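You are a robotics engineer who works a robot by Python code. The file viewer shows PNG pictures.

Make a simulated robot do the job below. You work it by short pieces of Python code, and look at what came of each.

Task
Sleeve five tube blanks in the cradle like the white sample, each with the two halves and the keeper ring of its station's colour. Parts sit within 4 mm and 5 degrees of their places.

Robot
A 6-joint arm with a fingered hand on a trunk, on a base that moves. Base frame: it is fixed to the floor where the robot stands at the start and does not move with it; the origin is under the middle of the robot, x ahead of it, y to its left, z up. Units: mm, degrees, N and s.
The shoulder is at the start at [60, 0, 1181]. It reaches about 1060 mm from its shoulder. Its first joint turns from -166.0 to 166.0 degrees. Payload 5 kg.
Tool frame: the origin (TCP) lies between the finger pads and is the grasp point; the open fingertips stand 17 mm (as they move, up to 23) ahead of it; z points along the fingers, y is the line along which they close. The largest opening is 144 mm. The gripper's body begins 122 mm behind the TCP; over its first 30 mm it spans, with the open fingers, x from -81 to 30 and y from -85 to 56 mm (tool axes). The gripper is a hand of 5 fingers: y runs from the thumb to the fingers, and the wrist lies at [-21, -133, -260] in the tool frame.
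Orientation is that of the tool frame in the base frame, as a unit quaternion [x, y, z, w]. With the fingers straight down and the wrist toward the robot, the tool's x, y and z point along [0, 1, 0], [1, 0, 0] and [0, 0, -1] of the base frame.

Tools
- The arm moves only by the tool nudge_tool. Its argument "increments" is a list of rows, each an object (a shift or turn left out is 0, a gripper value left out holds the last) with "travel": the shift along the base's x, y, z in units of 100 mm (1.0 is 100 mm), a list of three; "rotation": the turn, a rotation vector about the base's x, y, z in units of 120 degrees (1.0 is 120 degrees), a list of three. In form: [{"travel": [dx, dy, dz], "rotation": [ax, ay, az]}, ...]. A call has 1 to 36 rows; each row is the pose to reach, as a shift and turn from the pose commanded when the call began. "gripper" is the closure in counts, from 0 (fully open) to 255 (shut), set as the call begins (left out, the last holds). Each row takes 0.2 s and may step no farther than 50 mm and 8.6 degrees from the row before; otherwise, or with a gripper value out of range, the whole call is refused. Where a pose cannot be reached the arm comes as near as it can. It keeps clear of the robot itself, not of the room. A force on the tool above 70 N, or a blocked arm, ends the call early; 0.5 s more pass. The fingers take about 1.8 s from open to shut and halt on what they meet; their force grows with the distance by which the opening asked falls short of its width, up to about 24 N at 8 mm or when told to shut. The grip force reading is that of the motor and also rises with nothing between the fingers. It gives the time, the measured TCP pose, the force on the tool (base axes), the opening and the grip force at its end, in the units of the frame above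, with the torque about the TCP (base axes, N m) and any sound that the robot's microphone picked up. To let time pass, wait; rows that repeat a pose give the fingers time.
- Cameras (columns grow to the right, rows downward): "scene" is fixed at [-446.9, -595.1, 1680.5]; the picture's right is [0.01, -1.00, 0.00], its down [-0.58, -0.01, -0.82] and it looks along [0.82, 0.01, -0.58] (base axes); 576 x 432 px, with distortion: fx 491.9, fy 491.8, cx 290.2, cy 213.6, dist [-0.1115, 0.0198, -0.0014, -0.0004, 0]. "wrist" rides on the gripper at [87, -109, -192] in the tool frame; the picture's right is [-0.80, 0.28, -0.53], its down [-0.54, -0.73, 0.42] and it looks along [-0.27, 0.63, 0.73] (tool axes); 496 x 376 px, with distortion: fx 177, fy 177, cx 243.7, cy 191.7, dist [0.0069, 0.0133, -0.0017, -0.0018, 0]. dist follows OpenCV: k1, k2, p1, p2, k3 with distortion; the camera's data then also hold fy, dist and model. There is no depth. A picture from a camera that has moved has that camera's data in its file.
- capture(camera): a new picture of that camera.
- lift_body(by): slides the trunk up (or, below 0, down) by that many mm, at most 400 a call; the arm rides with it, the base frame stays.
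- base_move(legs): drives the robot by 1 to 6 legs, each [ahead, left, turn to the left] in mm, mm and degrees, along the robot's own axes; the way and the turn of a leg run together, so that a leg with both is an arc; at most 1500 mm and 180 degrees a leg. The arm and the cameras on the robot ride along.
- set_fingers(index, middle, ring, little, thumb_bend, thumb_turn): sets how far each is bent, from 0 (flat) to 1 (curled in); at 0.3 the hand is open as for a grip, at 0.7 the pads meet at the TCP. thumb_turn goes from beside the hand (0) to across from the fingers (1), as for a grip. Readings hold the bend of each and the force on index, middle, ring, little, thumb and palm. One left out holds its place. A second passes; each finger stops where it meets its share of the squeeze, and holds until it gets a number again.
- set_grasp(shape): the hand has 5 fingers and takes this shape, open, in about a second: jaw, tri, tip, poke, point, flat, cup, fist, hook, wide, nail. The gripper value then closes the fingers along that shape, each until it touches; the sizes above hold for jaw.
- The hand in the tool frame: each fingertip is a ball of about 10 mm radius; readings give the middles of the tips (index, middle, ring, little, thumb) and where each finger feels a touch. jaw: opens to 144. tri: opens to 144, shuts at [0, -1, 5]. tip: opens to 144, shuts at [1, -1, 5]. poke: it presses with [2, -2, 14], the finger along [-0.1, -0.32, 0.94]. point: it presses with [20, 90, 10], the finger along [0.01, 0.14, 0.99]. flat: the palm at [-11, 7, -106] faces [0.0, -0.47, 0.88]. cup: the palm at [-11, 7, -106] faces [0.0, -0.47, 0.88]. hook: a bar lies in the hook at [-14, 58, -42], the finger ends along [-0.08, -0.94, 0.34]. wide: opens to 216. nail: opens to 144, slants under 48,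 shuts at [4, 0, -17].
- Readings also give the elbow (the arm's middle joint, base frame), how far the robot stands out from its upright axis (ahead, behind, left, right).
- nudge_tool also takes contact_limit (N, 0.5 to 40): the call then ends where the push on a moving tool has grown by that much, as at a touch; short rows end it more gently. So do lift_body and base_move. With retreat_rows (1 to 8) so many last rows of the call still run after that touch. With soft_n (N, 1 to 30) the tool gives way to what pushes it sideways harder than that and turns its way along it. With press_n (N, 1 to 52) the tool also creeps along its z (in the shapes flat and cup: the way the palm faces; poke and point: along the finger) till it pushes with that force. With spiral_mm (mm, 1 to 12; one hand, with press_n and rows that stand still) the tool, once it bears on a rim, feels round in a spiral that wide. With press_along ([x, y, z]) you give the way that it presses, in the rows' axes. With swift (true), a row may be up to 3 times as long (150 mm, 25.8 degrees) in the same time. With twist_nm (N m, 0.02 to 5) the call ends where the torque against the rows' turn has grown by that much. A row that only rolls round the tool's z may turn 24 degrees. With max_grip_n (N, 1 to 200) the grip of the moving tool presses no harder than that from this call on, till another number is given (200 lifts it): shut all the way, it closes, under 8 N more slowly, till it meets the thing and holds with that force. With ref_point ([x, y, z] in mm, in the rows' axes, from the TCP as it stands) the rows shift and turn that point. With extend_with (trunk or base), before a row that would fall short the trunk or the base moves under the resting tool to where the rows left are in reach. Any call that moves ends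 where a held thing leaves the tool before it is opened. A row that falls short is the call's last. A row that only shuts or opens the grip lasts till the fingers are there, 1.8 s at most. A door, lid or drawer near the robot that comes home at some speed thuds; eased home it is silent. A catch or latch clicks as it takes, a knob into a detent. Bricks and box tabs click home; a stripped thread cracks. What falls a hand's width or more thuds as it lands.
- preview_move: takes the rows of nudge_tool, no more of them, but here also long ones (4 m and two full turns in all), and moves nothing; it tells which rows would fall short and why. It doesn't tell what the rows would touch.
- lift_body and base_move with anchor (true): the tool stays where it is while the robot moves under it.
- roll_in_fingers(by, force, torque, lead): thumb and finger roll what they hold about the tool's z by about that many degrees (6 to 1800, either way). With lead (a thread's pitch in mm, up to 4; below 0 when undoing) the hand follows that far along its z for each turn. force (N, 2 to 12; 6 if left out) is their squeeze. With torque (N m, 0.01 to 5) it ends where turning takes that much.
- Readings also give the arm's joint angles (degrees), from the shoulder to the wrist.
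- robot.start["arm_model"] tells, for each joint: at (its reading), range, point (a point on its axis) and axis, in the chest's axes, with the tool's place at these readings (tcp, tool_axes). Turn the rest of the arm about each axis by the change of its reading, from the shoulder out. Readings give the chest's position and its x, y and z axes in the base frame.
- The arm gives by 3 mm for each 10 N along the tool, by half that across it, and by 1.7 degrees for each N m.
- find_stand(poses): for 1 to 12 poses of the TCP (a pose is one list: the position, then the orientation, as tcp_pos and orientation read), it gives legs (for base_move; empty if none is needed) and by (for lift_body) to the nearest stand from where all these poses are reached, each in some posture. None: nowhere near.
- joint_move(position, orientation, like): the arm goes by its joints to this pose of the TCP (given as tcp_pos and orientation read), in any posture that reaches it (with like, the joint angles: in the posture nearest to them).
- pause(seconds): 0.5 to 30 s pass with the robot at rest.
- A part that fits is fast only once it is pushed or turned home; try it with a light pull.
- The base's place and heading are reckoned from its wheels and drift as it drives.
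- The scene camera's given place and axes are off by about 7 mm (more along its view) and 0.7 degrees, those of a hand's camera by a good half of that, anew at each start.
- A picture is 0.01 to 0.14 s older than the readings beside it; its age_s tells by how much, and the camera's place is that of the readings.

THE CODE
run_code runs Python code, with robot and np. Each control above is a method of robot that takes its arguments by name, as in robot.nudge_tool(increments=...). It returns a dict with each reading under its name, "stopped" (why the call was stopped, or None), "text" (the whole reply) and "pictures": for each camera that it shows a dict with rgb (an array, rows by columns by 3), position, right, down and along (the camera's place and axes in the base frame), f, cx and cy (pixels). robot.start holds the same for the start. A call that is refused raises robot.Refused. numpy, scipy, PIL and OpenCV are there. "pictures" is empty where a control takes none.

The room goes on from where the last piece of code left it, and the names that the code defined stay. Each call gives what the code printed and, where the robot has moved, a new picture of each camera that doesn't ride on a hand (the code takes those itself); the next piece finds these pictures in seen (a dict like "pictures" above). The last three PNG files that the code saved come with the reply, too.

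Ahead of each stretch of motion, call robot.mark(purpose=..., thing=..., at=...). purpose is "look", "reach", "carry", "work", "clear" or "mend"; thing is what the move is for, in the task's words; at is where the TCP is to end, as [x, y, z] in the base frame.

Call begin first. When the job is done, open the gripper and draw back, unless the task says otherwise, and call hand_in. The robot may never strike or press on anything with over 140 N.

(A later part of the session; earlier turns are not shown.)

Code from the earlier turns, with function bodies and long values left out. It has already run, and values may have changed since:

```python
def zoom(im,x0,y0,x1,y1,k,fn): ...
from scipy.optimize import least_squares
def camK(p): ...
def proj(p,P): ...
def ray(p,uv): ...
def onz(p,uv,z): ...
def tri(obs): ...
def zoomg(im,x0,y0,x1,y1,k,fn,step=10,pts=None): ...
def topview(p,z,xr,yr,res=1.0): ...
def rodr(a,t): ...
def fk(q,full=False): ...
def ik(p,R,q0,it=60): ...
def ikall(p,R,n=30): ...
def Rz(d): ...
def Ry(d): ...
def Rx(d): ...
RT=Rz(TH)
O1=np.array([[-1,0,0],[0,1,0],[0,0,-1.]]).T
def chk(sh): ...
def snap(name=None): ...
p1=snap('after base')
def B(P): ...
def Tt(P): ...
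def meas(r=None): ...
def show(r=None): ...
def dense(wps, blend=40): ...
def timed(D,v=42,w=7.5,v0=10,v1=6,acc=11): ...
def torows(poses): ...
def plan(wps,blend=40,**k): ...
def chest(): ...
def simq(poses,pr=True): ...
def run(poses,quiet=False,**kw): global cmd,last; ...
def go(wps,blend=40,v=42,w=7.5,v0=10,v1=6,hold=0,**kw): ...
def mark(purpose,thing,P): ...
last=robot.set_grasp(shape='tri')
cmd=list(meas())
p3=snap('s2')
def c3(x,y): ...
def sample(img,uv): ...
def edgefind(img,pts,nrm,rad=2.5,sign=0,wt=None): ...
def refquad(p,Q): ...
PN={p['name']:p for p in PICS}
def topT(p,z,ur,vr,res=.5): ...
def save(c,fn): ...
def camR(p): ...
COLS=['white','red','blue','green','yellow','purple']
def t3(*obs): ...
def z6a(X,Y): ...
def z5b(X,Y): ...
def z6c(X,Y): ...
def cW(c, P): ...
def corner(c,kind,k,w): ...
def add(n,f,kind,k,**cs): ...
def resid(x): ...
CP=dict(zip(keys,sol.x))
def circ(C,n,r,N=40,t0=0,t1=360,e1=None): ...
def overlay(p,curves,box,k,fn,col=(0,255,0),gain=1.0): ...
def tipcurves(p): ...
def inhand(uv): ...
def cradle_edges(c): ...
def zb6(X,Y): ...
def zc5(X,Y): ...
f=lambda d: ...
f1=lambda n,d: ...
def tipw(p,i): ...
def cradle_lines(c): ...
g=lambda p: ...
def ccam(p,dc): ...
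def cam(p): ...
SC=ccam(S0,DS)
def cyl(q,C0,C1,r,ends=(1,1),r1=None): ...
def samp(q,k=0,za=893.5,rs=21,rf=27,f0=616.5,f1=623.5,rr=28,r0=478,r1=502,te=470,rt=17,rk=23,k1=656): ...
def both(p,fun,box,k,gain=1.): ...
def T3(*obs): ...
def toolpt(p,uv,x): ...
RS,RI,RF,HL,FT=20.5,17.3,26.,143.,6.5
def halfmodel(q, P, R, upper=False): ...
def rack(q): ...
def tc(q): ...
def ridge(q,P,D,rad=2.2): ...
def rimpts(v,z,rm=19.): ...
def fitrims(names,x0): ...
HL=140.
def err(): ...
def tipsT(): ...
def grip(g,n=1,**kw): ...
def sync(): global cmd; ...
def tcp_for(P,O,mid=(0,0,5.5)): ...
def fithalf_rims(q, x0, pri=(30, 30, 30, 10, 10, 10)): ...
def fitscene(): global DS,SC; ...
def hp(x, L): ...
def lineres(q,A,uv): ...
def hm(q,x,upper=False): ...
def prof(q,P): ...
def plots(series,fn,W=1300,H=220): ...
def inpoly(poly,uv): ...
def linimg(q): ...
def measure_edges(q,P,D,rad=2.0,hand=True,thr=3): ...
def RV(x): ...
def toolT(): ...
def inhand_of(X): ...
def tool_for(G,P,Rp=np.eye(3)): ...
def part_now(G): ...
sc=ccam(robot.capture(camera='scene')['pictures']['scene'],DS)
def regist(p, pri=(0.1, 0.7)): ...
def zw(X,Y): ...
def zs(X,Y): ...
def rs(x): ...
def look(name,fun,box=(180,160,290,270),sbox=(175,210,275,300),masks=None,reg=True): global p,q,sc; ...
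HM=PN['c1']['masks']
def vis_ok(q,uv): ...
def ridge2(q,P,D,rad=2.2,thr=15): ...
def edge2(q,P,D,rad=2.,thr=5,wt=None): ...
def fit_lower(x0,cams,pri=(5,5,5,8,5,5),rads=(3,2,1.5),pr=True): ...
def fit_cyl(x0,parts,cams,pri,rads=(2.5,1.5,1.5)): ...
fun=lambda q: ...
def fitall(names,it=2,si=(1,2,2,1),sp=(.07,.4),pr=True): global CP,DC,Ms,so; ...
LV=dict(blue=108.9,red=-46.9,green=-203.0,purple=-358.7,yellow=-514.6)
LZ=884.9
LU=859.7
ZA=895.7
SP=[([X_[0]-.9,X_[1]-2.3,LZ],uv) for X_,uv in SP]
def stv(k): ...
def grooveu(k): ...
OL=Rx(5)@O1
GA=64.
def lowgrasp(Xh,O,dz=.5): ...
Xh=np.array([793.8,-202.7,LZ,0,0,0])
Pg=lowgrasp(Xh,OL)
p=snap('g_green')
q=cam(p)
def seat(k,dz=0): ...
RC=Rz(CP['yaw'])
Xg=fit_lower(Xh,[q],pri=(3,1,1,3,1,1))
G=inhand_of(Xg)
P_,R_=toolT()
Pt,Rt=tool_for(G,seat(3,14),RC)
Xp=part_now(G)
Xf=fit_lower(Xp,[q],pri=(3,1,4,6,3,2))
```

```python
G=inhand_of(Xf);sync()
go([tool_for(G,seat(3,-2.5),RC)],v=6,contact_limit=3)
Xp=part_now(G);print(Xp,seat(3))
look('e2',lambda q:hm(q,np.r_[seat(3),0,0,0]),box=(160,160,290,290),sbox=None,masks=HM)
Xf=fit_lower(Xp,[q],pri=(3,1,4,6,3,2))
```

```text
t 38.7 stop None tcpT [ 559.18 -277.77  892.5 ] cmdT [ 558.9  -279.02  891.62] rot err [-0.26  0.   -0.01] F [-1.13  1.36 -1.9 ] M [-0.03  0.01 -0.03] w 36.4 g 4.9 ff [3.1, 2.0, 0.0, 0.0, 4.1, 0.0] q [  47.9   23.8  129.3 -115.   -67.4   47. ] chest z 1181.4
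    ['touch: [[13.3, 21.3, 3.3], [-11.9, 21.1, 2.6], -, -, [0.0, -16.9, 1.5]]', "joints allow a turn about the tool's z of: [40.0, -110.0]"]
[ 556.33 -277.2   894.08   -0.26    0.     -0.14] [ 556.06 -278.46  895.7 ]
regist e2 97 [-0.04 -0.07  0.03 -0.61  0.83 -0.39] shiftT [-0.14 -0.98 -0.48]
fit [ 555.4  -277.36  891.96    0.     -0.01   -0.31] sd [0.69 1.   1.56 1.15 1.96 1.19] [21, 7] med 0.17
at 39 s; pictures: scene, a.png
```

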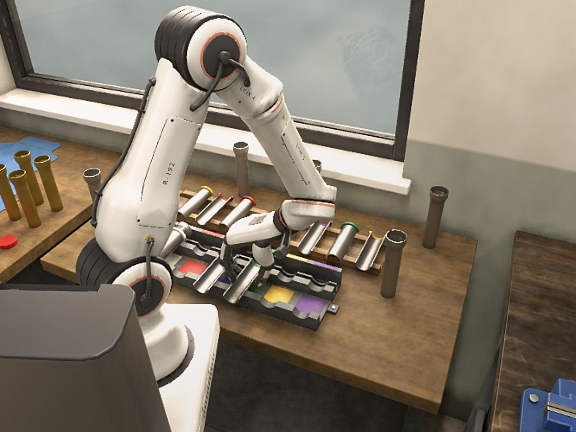

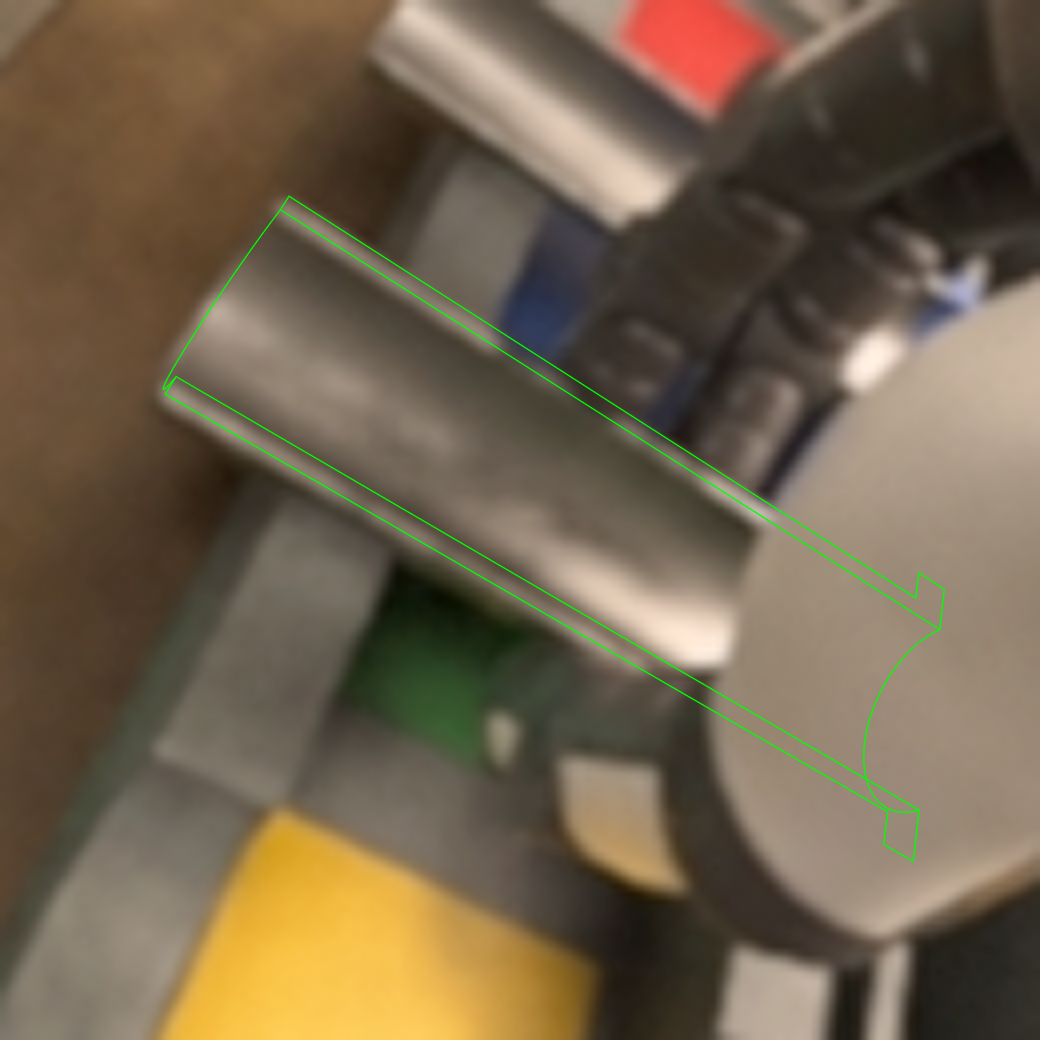

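```python
P_,R_=Tt(cmd[0]),RT.T@cmd[1]
go([(P_+[0,-.7,-4],R_)],v=2.5,v0=3,v1=3,contact_limit=2,hold=2)
print(part_now(G))
```

```text
t 39.6 stop stopped in row 2: the force on the tool changed by as much as was asked; the commanded pose now lies on the row's line, as far along as the tool got tcpT [ 557.67 -279.08  892.4 ] cmdT [ 557.67 -279.08  892.4 ] rot err [0. 0. 0.] F [ 0.55  1.   -2.1 ] M [-0.07  0.    0.01] w 36.3 g 5.1 ff [2.7, 2.1, 0.0, 0.1, 3.9, 0.1] q [  47.9   23.9  129.3 -115.   -67.2   46.9] chest z 1181.3
    ['touch: [[12.5, 21.4, 2.0], [-11.9, 21.0, 2.6], -, -, [-0.5, -17.4, 1.6]]', "joints allow a turn about the tool's z of: [40.0, -110.0]", "stopped in row 2: the force on the tool changed by as much as was asked; the commanded pose now lies on the row's line, as far along as the tool got"]
[ 554.82 -278.5   893.97   -0.35   -0.13   -0.15]
at 40 s; pictures: scene
```

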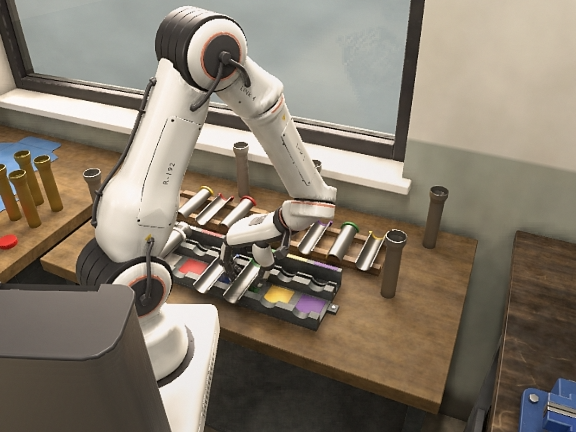

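```python
def release(g,lift,nxt,hold=2,**k):
    sync();P_,R_=toolT()
    ps=[(cmd[0].copy(),cmd[1].copy())]*hold+plan([(P_+[0,0,lift],R_,20)]+nxt,v0=5,**k)
    ok,_=simq(ps,False);assert ok
    return run(ps,gripper=g)
mark('clear','green lower half',[625,-315,950])
release(164,42,[([625,-315,950],OL)])
look('d2',lambda q:hm(q,np.r_[seat(3,-2),0,0,0])+hm(q,np.r_[seat(2,-2),0,0,0]),box=(90,130,260,300),sbox=(180,215,300,315))
for k in (2,3): fit_lower(np.r_[seat(k,-2),0,0,0],[q,sc],pri=(3,.2,4,6,.3,.3))
fit_lower(np.r_[seat(2,-2),0,0,0],[cam(PN['d1']),q],pri=(3,.2,4,6,.3,.3));
```

```text
t 42.6 stop None tcpT [ 626.77 -314.64  949.5 ] cmdT [ 625. -315.  950.] rot err [ 0.51 -0.04  0.07] F [ 0.67 -0.04 -0.8 ] M [ 0.05  0.   -0.01] w 50.2 g 0.1 ff [0.0, 0.1, 0.0, 0.1, 0.0, 0.1] q [  48.6   24.9  115.  -115.8  -80.1   61.6] chest z 1181.4
    ["joints allow a turn about the tool's z of: [80.0, -120.0]"]
regist d2 252 [-0.1  -0.12 -0.03 -1.61 -1.22  0.72] shiftT [-1.73  0.98 -0.81]
fit [ 555.07 -194.84  889.78    5.21    0.09   -0.01] sd [0.53 0.85 0.97 0.61 0.28 0.23] [33, 7, 39] med 0.32
fit [ 555.01 -278.36  893.72   -1.08   -0.03   -0.03] sd [0.4  0.27 0.46 0.56 0.27 0.21] [43, 8, 38] med 0.4
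fit [ 555.39 -197.25  892.27    5.03    0.05   -0.04] sd [0.3  0.3  0.47 0.51 0.26 0.17] [43, 8, 35, 7] med 0.24
at 43 s; pictures: scene, a.png, b.png
```

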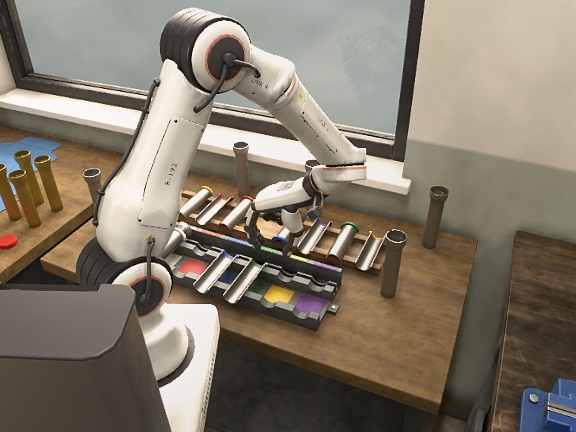

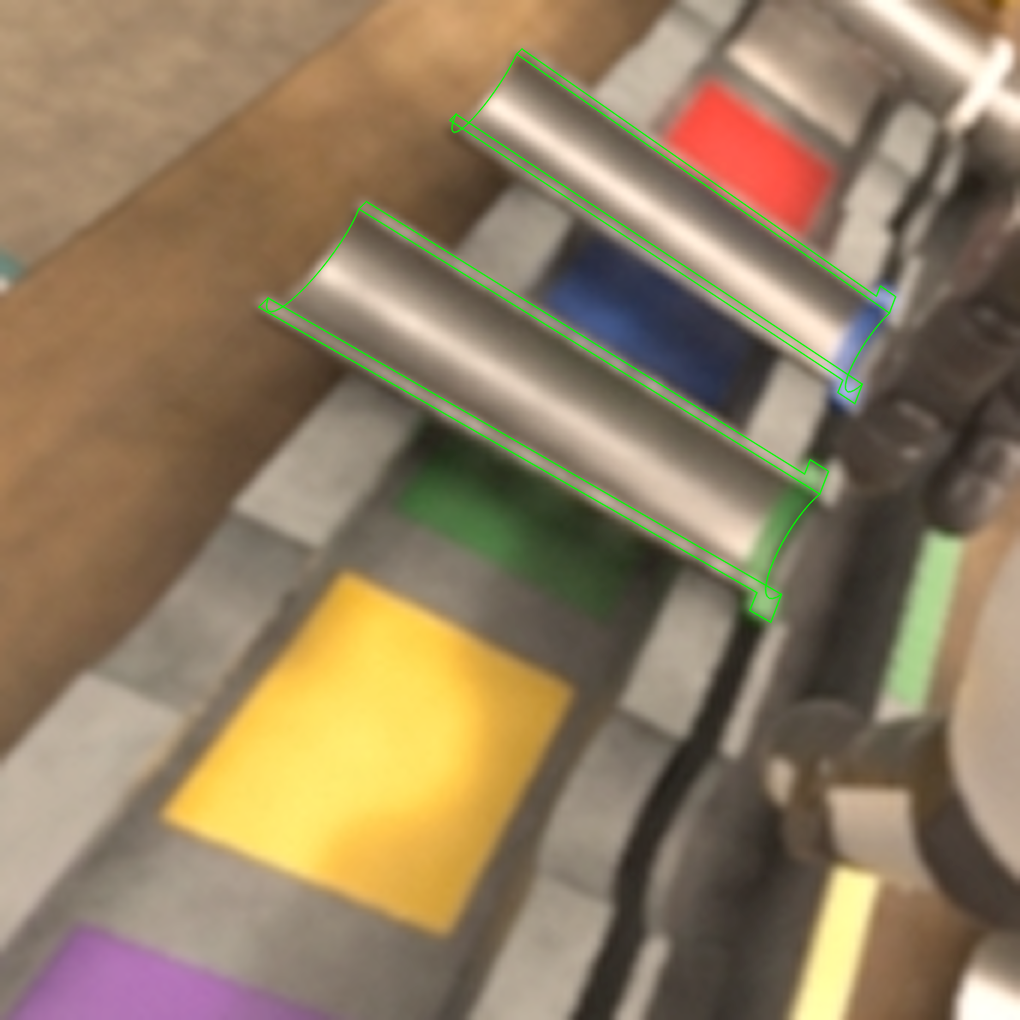

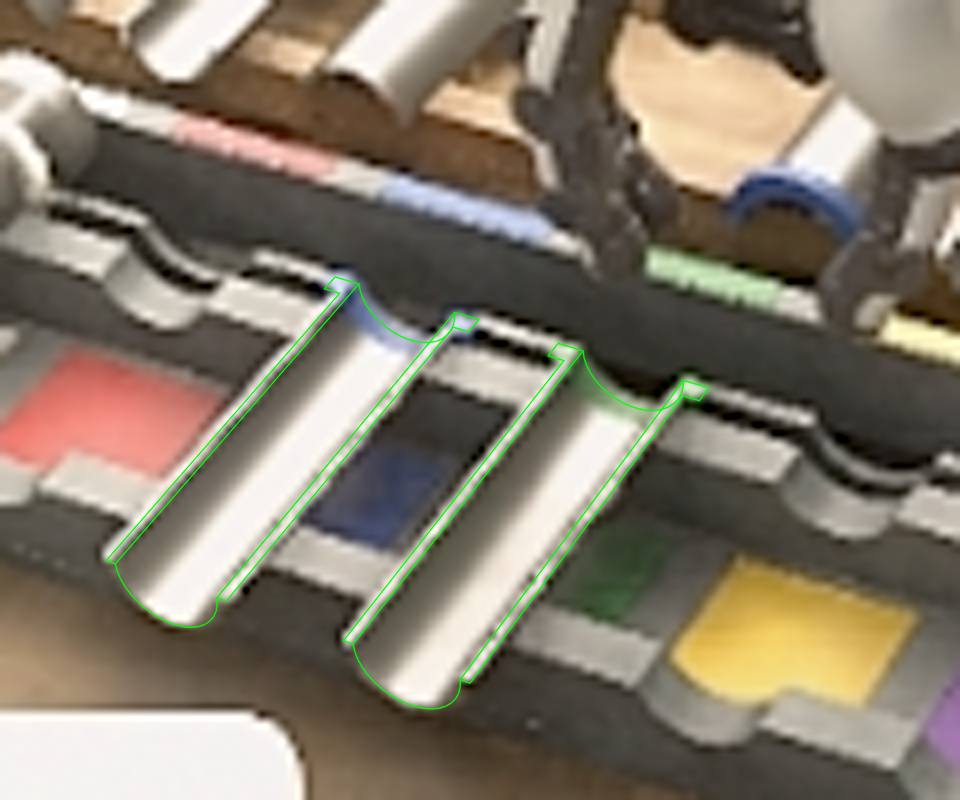

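```python
ZA=893.5
print('table FL',T3(('s1',c3(704,206)),('s2',c3(597,166)),('s3',c3(370,168))))
print('t1 top',T3(('s1',c3(905,207)),('s2',c3(860,162)),('s3',c3(721,165)),('S',(91.3,172))))
TS={'t1':(91.3,172),'t2':(240.3,144.8),'t3':(313,163.3),'t4':(438.2,190.3),'t5':(395.6,235.6)}
TB={'t1':(104,223.5),'t4':(429,245),'t5':(387.5,293.5)}
ZT=846.5;TL=177.
TP={}
for k,uv in TS.items():
    TP[k]=Tt(onz(SC,uv,ZT+TL))[:2];print(k,TP[k],Tt(onz(SC,TB[k],ZT)) if k in TB else '')
RT_,RK=16.5,22.5
def tubem(q,P0,ax=(0,0,1)):
    P0=np.array(P0,float);ax=np.array(ax,float);A=lambda h:B(P0+ax*h)
    return cyl(q,A(0),A(TL-32),RT_,(1,0))+cyl(q,A(TL-32),A(TL-18),RT_,(0,0),RK)+cyl(q,A(TL-18),A(TL),RK,(0,1))
def tubes(q): return sum([tubem(q,[*TP[k],ZT]) for k in TP],[])
overlay(SC,tubes(SC),(70,130,470,310),3,'a.png')
overlay(cam(PN['s4']),tubes(cam(PN['s4'])),(120,0,260,160),7,'b.png')
overlay(cam(p1),tubes(cam(p1)),(190,0,330,170),6,'c.png');
```

```text
table FL (array([431.8 , 288.97, 847.44]), [array([ 0.3, -0.3]), array([-0.6,  0. ]), array([0.5, 0.6])])
t1 top (array([ 628.38,  229.64, 1021.84]), [array([0.6, 0. ]), array([ 0., -1.]), array([0.2, 0.8]), array([-0.1,  0.8])])
t1 [629.84 230.24] [631.87 238.33 846.5 ]
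t2 [926.6  -68.69] 
t3 [ 908.14 -304.28] 
t4 [ 906.74 -643.33] [ 910.4 -647.1  846.5]
t5 [ 681.96 -590.18] [ 684.02 -591.53  846.5 ]
at 43 s; pictures: a.png, b.png, c.png
```

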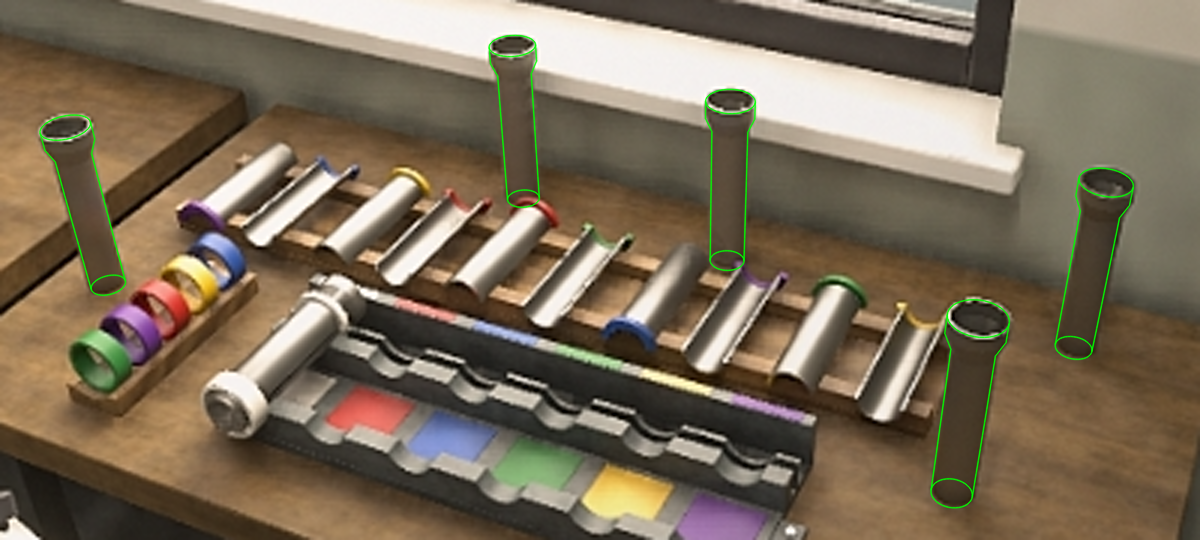

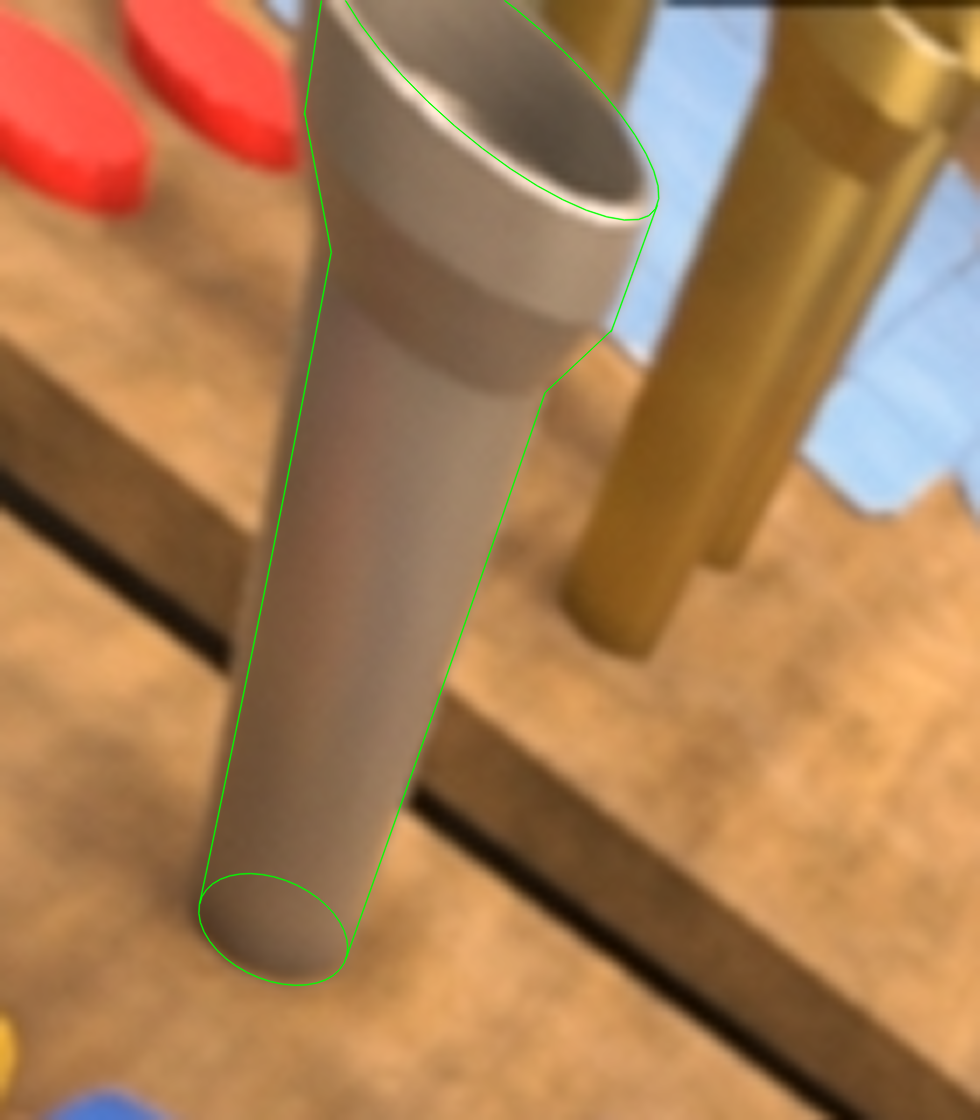

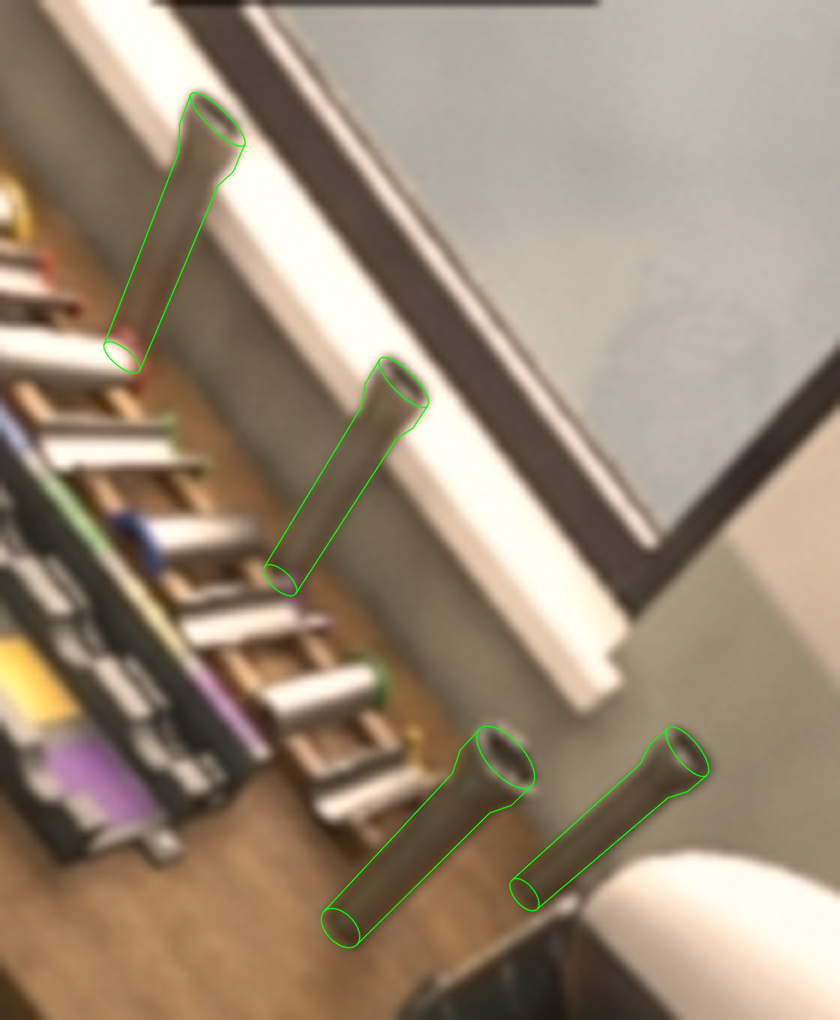

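```python
def approach_low(col,g=168,O=None):
    global p,q,Xf
    O=OL if O is None else O
    Xh=np.array([LU-66,LV[col],LZ,0,0,0]);Pg=lowgrasp(Xh,O)
    mark('reach',col+' lower half',Pg)
    go([(Pg+[-30,0,62],O,45),(Pg+[0,0,30],O)],gripper=g)
    p=snap('a_'+col);PN['a_'+col]=p;q=cam(p)
    Xf=fit_lower(Xh,[q],pri=(3,3,.7,3,.3,1))
    overlay(q,hm(q,Xf)+tipcurves(q)+tubes(q),(100,130,330,376),4,'a.png',gain=1.2)
def pinch_low(col,O=None):
    global p,q,Xg,G
    O=OL if O is None else O
    Xh=np.r_[Xf[:3],0,0,0];Pg=lowgrasp(Xh,O)
    go([(Pg-err(),O)],v=14,contact_limit=4)
    if last['stopped']: return False
    grip(255,max_grip_n=4)
    p=snap('g_'+col);PN['g_'+col]=p;q=cam(p)
    Xg=fit_lower(Xh,[q],pri=(3,1,1,3,1,1));G=inhand_of(Xg);print('G',G[0])
    overlay(q,hm(q,Xg)+tipcurves(q),(150,160,290,290),6,'b.png',gain=1.2);return True
approach_low('yellow')
if np.abs(Xf[:3]-[LU-66,LV['yellow'],LZ]).max()<3.5: pinch_low('yellow')
```

```text
t 45.3 stop None tcpT [ 797.26 -512.55  915.1 ] cmdT [ 795.7  -514.64  915.4 ] rot err [ 0.62 -0.01  0.07] F [ 0.18  0.08 -0.8 ] M [-0.04  0.02  0.02] w 48.6 g 0.1 ff [0.1, 0.1, 0.1, 0.0, 0.1, 0.0] q [  57.1   64.4   50.3 -109.2 -112.    85.4] chest z 1181.0
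    ["joints allow a turn about the tool's z of: [110.0, -30.0]"]
fit [ 792.74 -515.44  884.9     1.35    0.02    0.01] sd [0.35 0.45 0.69 0.73 0.3  0.32] [29, 8] med 0.13
t 47.1 stop None tcpT [ 795.25 -517.    885.1 ] cmdT [ 793.18 -517.58  885.7 ] rot err [ 0.44 -0.29  0.06] F [-0.16 -0.39  0.  ] M [-0.02  0.01 -0.03] w 48.6 g 0.0 ff [0.1, 0.0, 0.0, 0.0, 0.0, 0.1] q [  57.4   66.8   50.2 -110.6 -109.4   82.6] chest z 1181.0
    ["joints allow a turn about the tool's z of: [110.0, -30.0]"]
t 48.4 stop None tcpT [ 795.19 -516.6   884.8 ] cmdT [ 793.18 -517.58  885.7 ] rot err [ 0.42 -0.17  0.09] F [-1.29  0.97 -0.1 ] M [-0.   -0.02  0.03] w 36.5 g 4.2 ff [2.1, 1.7, 0.0, 0.1, 2.5, 0.1] q [  57.4   66.8   50.2 -110.7 -109.3   82.5] chest z 1180.9
    ['mean force: [0.22, 0.67, 0.19]', 'touch: [[12.4, 22.1, 2.2], [-12.4, 22.6, 2.9], -, -, [0.2, -16.6, 2.1]]', "joints allow a turn about the tool's z of: [110.0, -30.0]"]
fit [ 792.22 -514.73  885.27    0.1     0.07   -0.28] sd [0.42 0.81 1.13 0.87 0.86 0.6 ] [22, 6] med 0.17
G [ 2.96  1.91 -0.3 ]
at 48 s; pictures: scene, a.png, b.png
```

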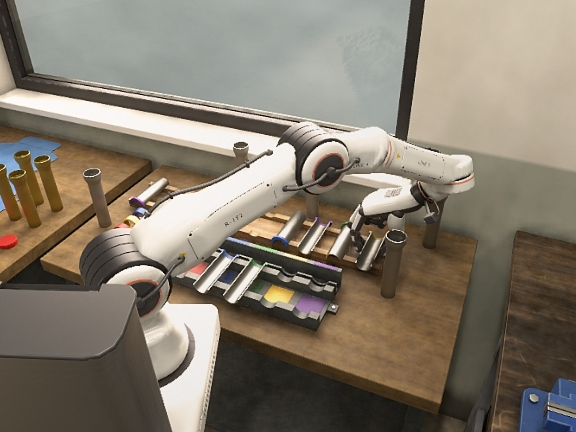

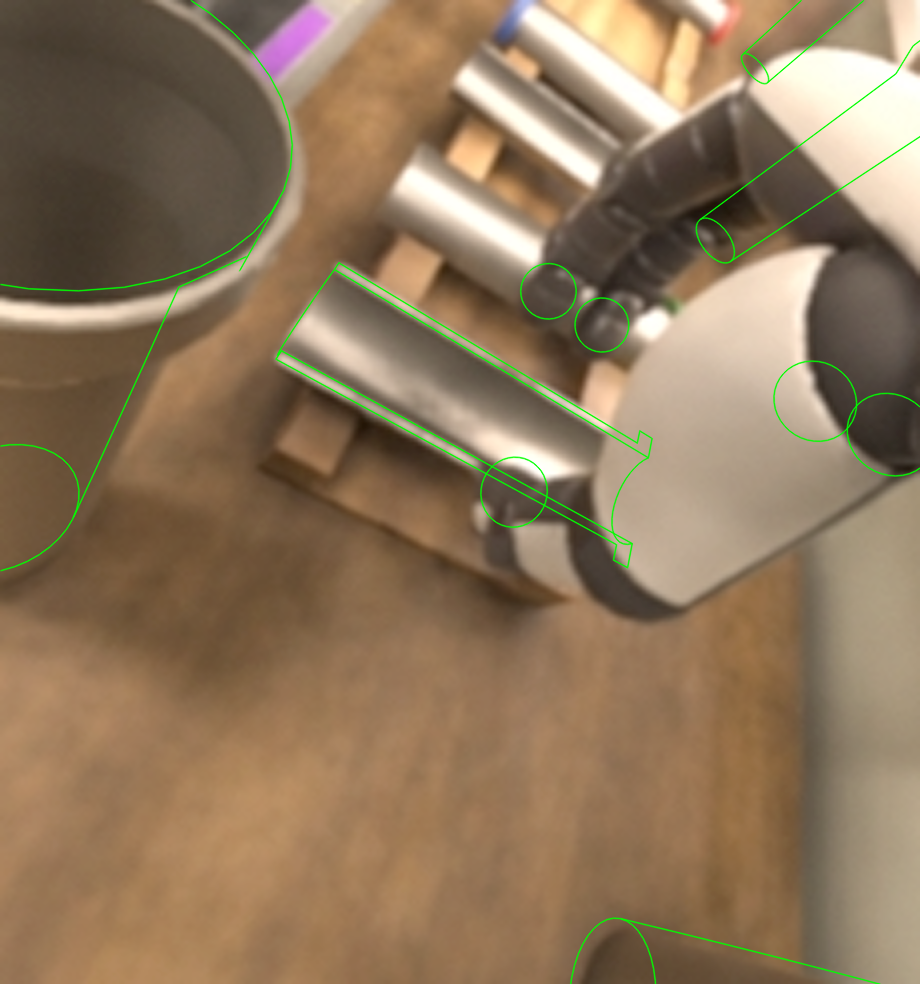

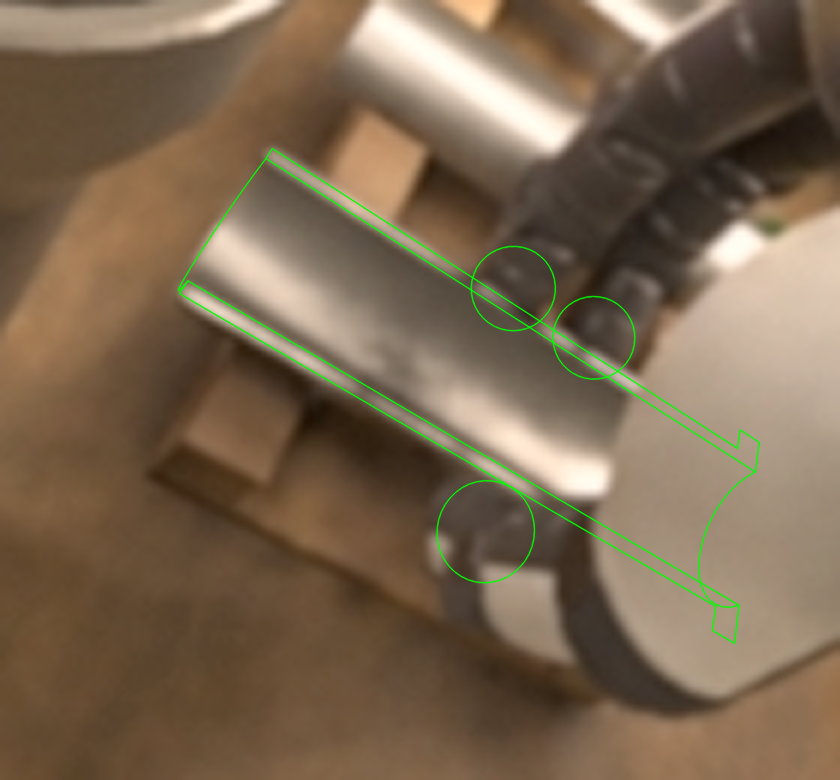

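```python
def carry_low(col,via=None,sbox=None):
    global G,Xf,Xp
    k=COLS.index(col);P_,R_=toolT();sync()
    mark('carry',col+' lower half',tool_for(G,seat(k),RC)[0])
    Pt,Rt=tool_for(G,seat(k,14),RC)
    go([([P_[0],P_[1],948],R_,35)]+[(v,R_,60) for v in (via or [])]+[([Pt[0],Pt[1],950],Rt,30),(Pt,Rt)],v0=5,max_grip_n=5)
    Xp=part_now(G);print('expected',Xp)
    look('e_'+col,lambda q:[],box=(160,160,290,290),sbox=None,masks=HM)
    Xf=fit_lower(Xp,[q],pri=(3,1,3,6,2,1.5));overlay(q,hm(q,Xf),(160,160,290,290),6,'a.png',gain=1.2)
    d=Xf-Xp;return np.abs(d[:3]).max()<3.5 and np.abs(d[3:]).max()<3
def set_low(col):
    global G
    k=COLS.index(col);G=inhand_of(Xf);sync()
    go([tool_for(G,seat(k,-2.5),RC)],v=6,contact_limit=3)
    x=part_now(G);print('part',x,'seat',seat(k));return x[2]<ZA+2
if carry_low('yellow',[[760,-450,955]]): print(set_low('yellow'))
```

```text
t 51.4 stop None tcpT [ 556.47 -360.49  906.7 ] cmdT [ 558.85 -360.33  907.03] rot err [ 0.1   0.07 -0.16] F [-0.62 -0.59 -2.7 ] M [-0.   -0.02  0.01] w 35.5 g 5.6 ff [2.2, 1.9, 0.0, 0.1, 4.2, 0.1] q [  57.9   26.2  121.9 -120.4  -76.6   50. ] chest z 1180.9
    ['touch: [[11.8, 22.6, 2.4], [-12.0, 21.6, 3.0], -, -, [-0.3, -17.9, 2.3]]', "joints allow a turn about the tool's z of: [60.0, -100.0]"]
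expected [ 553.51 -358.62  907.17    0.1     0.07   -0.28]
regist e_yellow 86 [ 0.09 -0.04 -0.02 -0.63 -0.52 -1.07] shiftT [-1.08 -0.52  0.6 ]
fit [ 555.33 -358.88  905.39    0.93   -0.22   -0.3 ] sd [0.56 1.04 1.58 1.09 1.48 0.91] [22, 6] med 0.19
t 52.4 stop None tcpT [ 558.44 -359.75  893.8 ] cmdT [ 557.04 -360.05  892.33] rot err [-0.04 -0.08 -0.16] F [ 0.76  0.76 -1.8 ] M [-0.03  0.02 -0.06] w 35.4 g 5.2 ff [2.9, 1.8, 0.0, 0.0, 4.0, 0.1] q [  57.1   27.4  122.1 -121.2  -73.8   48.8] chest z 1180.9
    ['touch: [[11.7, 22.4, 3.2], [-11.9, 21.6, 2.4], -, -, [-0.3, -17.1, 2.3]]', "joints allow a turn about the tool's z of: [60.0, -100.0]"]
part [ 557.29 -358.16  892.47   -0.04   -0.08   -0.29] seat [ 555.88 -358.47  893.5 ]
True
at 52 s; pictures: scene, a.png
```

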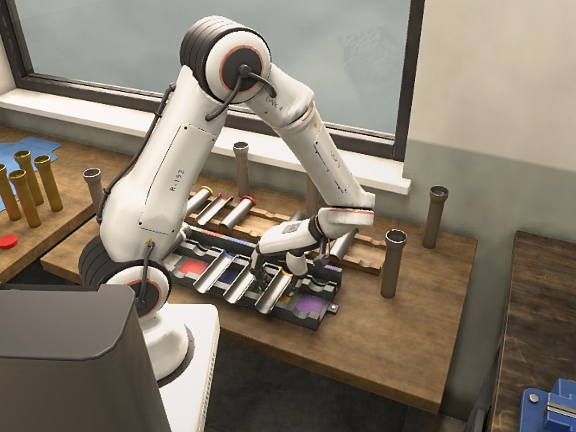

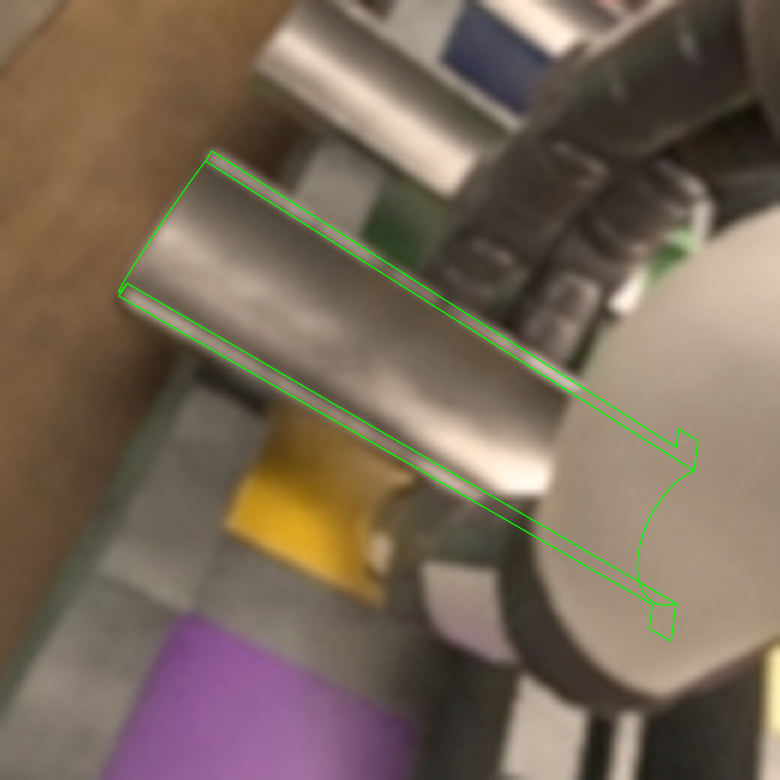

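```python
look('f_yellow',lambda q:hm(q,np.r_[seat(4),0,0,0]),box=(160,160,290,290),sbox=(230,225,330,325),masks=HM)
fit_lower(np.r_[seat(4),0,0,0],[q],pri=(3,1,3,6,2,1.5));
```

```text
regist f_yellow 77 [ 0.07 -0.02 -0.07 -0.35  0.05  0.27] shiftT [-0.17  0.06 -0.41]
fit [ 556.3  -358.5   893.18   -1.51    0.04   -0.11] sd [0.56 0.89 1.4  0.96 1.45 0.91] [22, 8] med 0.11
at 52 s; pictures: a.png, b.png
```

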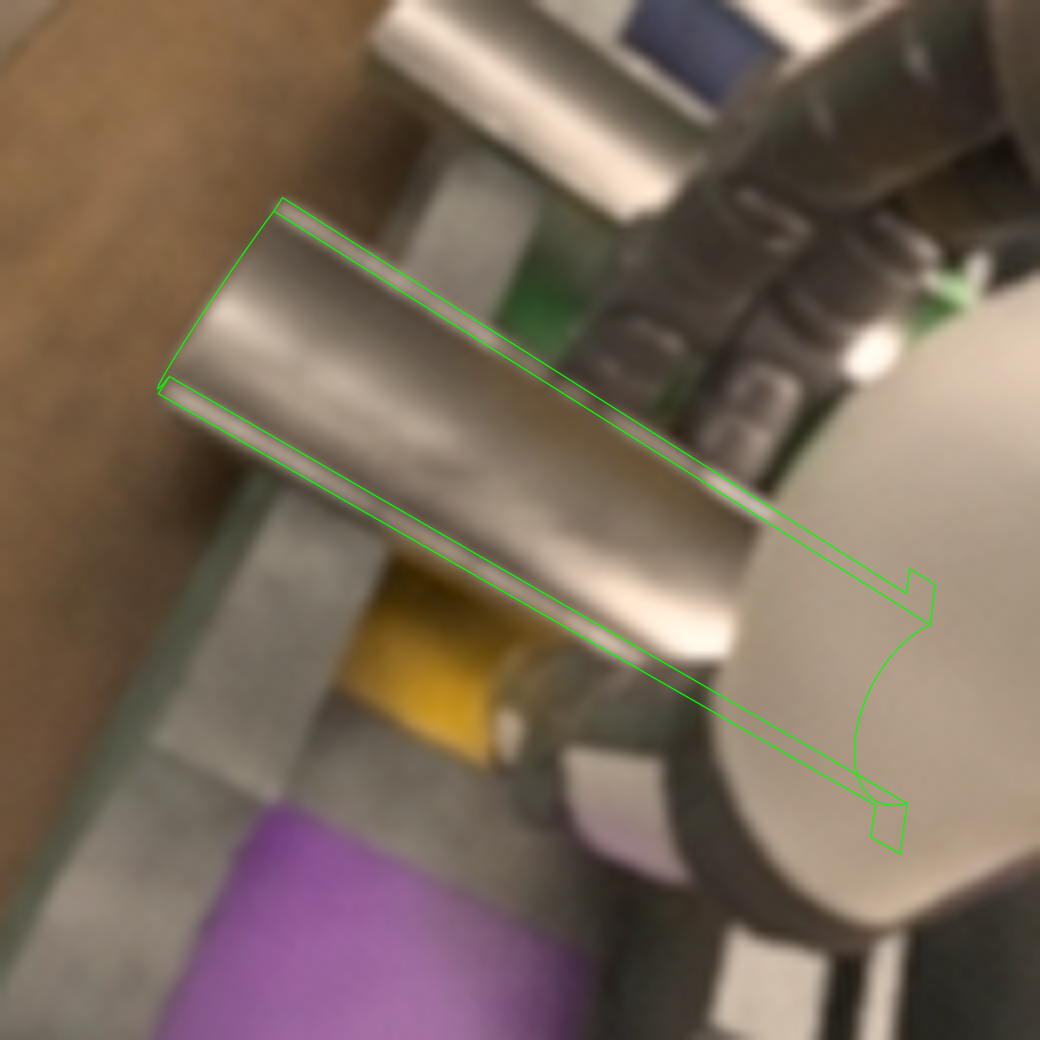

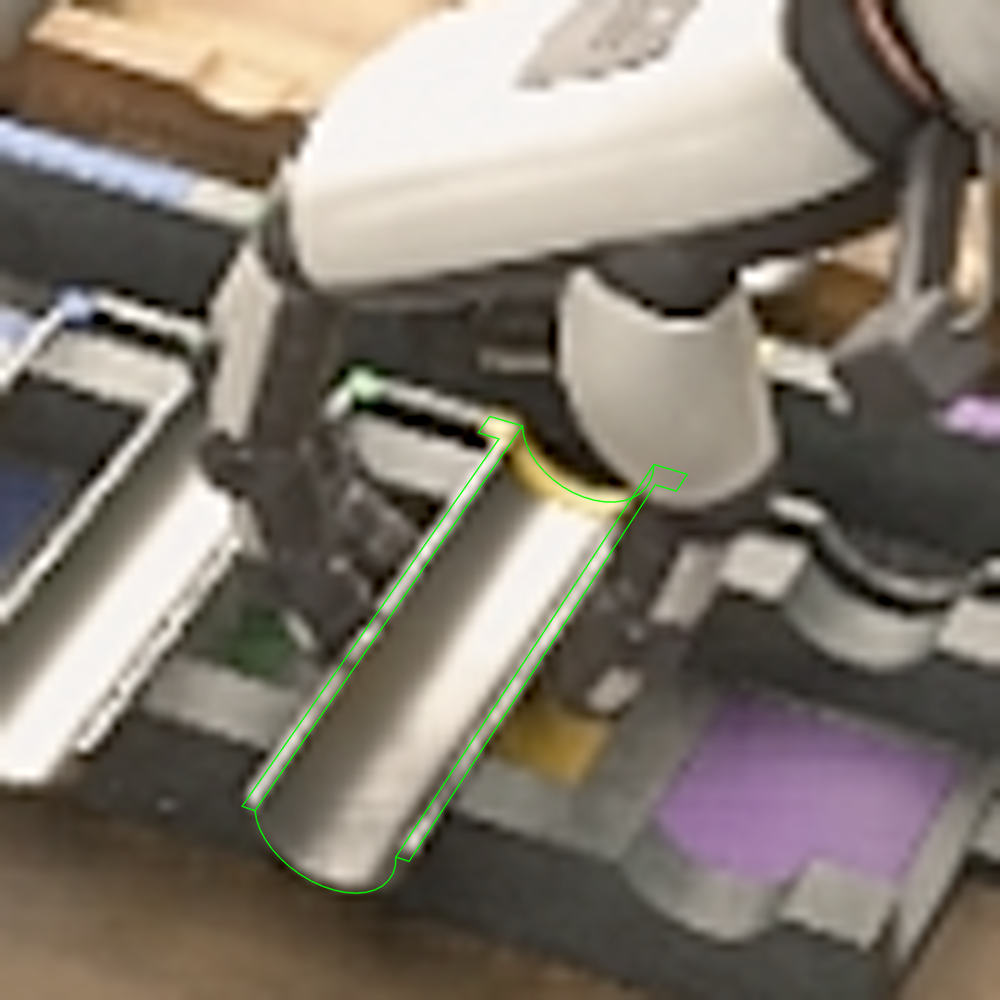

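```python
RS=21.;FT=7.
def upper_edges(x,q):
    R=RT@RV(x[3:]);c=R.T@(q['position']-hp(x,[0,0,0])[0])  # camera in the part's frame
    L=[];D=[]
    d=np.hypot(c[1],c[2]);th=np.arctan2(c[2],c[1]);dt=np.arccos(RS/d)
    lo,hi=max(0,th-dt),min(np.pi,th+dt)
    for t in(lo,hi):
        for a in np.linspace(-134,-14,18): L.append([a,RS*np.cos(t),RS*np.sin(t)]);D.append([1,0,0])
    def arc(a,r,n):
        dt=np.arccos(r/d)
        for t in np.linspace(max(0,th-dt)+.2,min(np.pi,th+dt)-.2,n): L.append([a,r*np.cos(t),r*np.sin(t)]);D.append([0,-np.sin(t),np.cos(t)])
    arc(-HL,RS,10)
    if c[0]<-FT+8: arc(0,RF,10)
    if c[0]>-8: arc(-FT,RF,10)
    if c[0]<-FT-8: arc(-FT,RS,8)
    return np.array(L),np.array(D,float)
def fit_upper(x0,cams,pri=(5,5,5,8,5,5),rads=(3.5,2.5,1.5),pr=True):
    x=np.array(x0,float);x0=x.copy()
    for rad in rads:
        O=[]
        for q in cams:
            L,D=upper_edges(x,q);P=hp(x,L);q2=dict(q);q2['rgb']=q['rgb']
            e,n,ok=edge2(q2,P,hp(x,L+D)-P,rad if q['rgb'].shape[1]==496 else min(rad,1.5),thr=5);O.append((q,L,e,n,ok,.5))
        so=least_squares(lambda y:np.concatenate([np.arcsinh(((proj(q,hp(y,L))-e)*n).sum(1)[ok]/s_) for q,L,e,n,ok,s_ in O]+[(y-x0)/np.array(pri)]),x);x=so.x
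    if pr: print('fit',x,'sd',np.sqrt(np.diag(np.linalg.inv(so.jac.T@so.jac))),[int(o[4].sum()) for o in O],'med',np.median(np.abs(so.fun)).round(2))
    return x
UX={}
C=lambda *ns:[cam(PN[n]) for n in ns]
UX['yellow']=fit_upper([794,24,873,0,0,0],C('s3','s4','g1','g2'),pri=(5,5,5,.1,.1,2))
UX['purple']=fit_upper([786,179,UX['yellow'][2],0,0,180],C('s3','s4','g1'),pri=(5,5,.5,.1,.1,2))
UX['blue']=fit_upper([786,-286,UX['yellow'][2],0,0,180],C('s2','a_green','d1','d2'),pri=(5,5,3,.1,.1,2))
UX['green']=fit_upper([794,-437,UX['yellow'][2],0,0,0],C('s1','a_yellow','g_yellow'),pri=(5,5,3,.1,.1,2))
UX['red']=fit_upper([794,-120,UX['yellow'][2],0,0,0],C('s3','a_green','g_green'),pri=(5,5,3,.1,.1,2))
ups=lambda q:sum([hm(q,x,True) for x in UX.values()],[])
overlay(cam(PN['a_green']),ups(cam(PN['a_green'])),(110,140,300,376),5,'a.png',gain=1.2)
overlay(cam(PN['g2']),ups(cam(PN['g2'])),(110,140,300,376),5,'b.png',gain=1.2)
overlay(SC,ups(SC),(120,165,400,285),5,'c.png');
```

```text
fit [795.46  25.6  871.12  -0.01  -0.05  -1.16] sd [0.12 0.06 0.22 0.1  0.09 0.07] [23, 57, 59, 44] med 0.69
fit [785.47 181.63 870.97  -0.     0.01 180.32] sd [0.21 0.53 0.47 0.1  0.1  0.54] [12, 23, 20] med 0.41
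fit [ 789.22 -285.04  868.38    0.02    0.01  180.02] sd [0.16 0.07 0.27 0.09 0.1  0.09] [52, 53, 35, 16] med 0.57
fit [ 793.97 -435.4   870.16   -0.01   -0.      0.31] sd [0.2  0.23 0.38 0.1  0.1  0.26] [35, 22, 21] med 0.53
fit [ 796.87 -119.04  872.41   -0.02   -0.     -1.09] sd [0.2  0.24 0.29 0.1  0.1  0.32] [13, 22, 23] med 0.6
at 52 s; pictures: a.png, b.png, c.png
```

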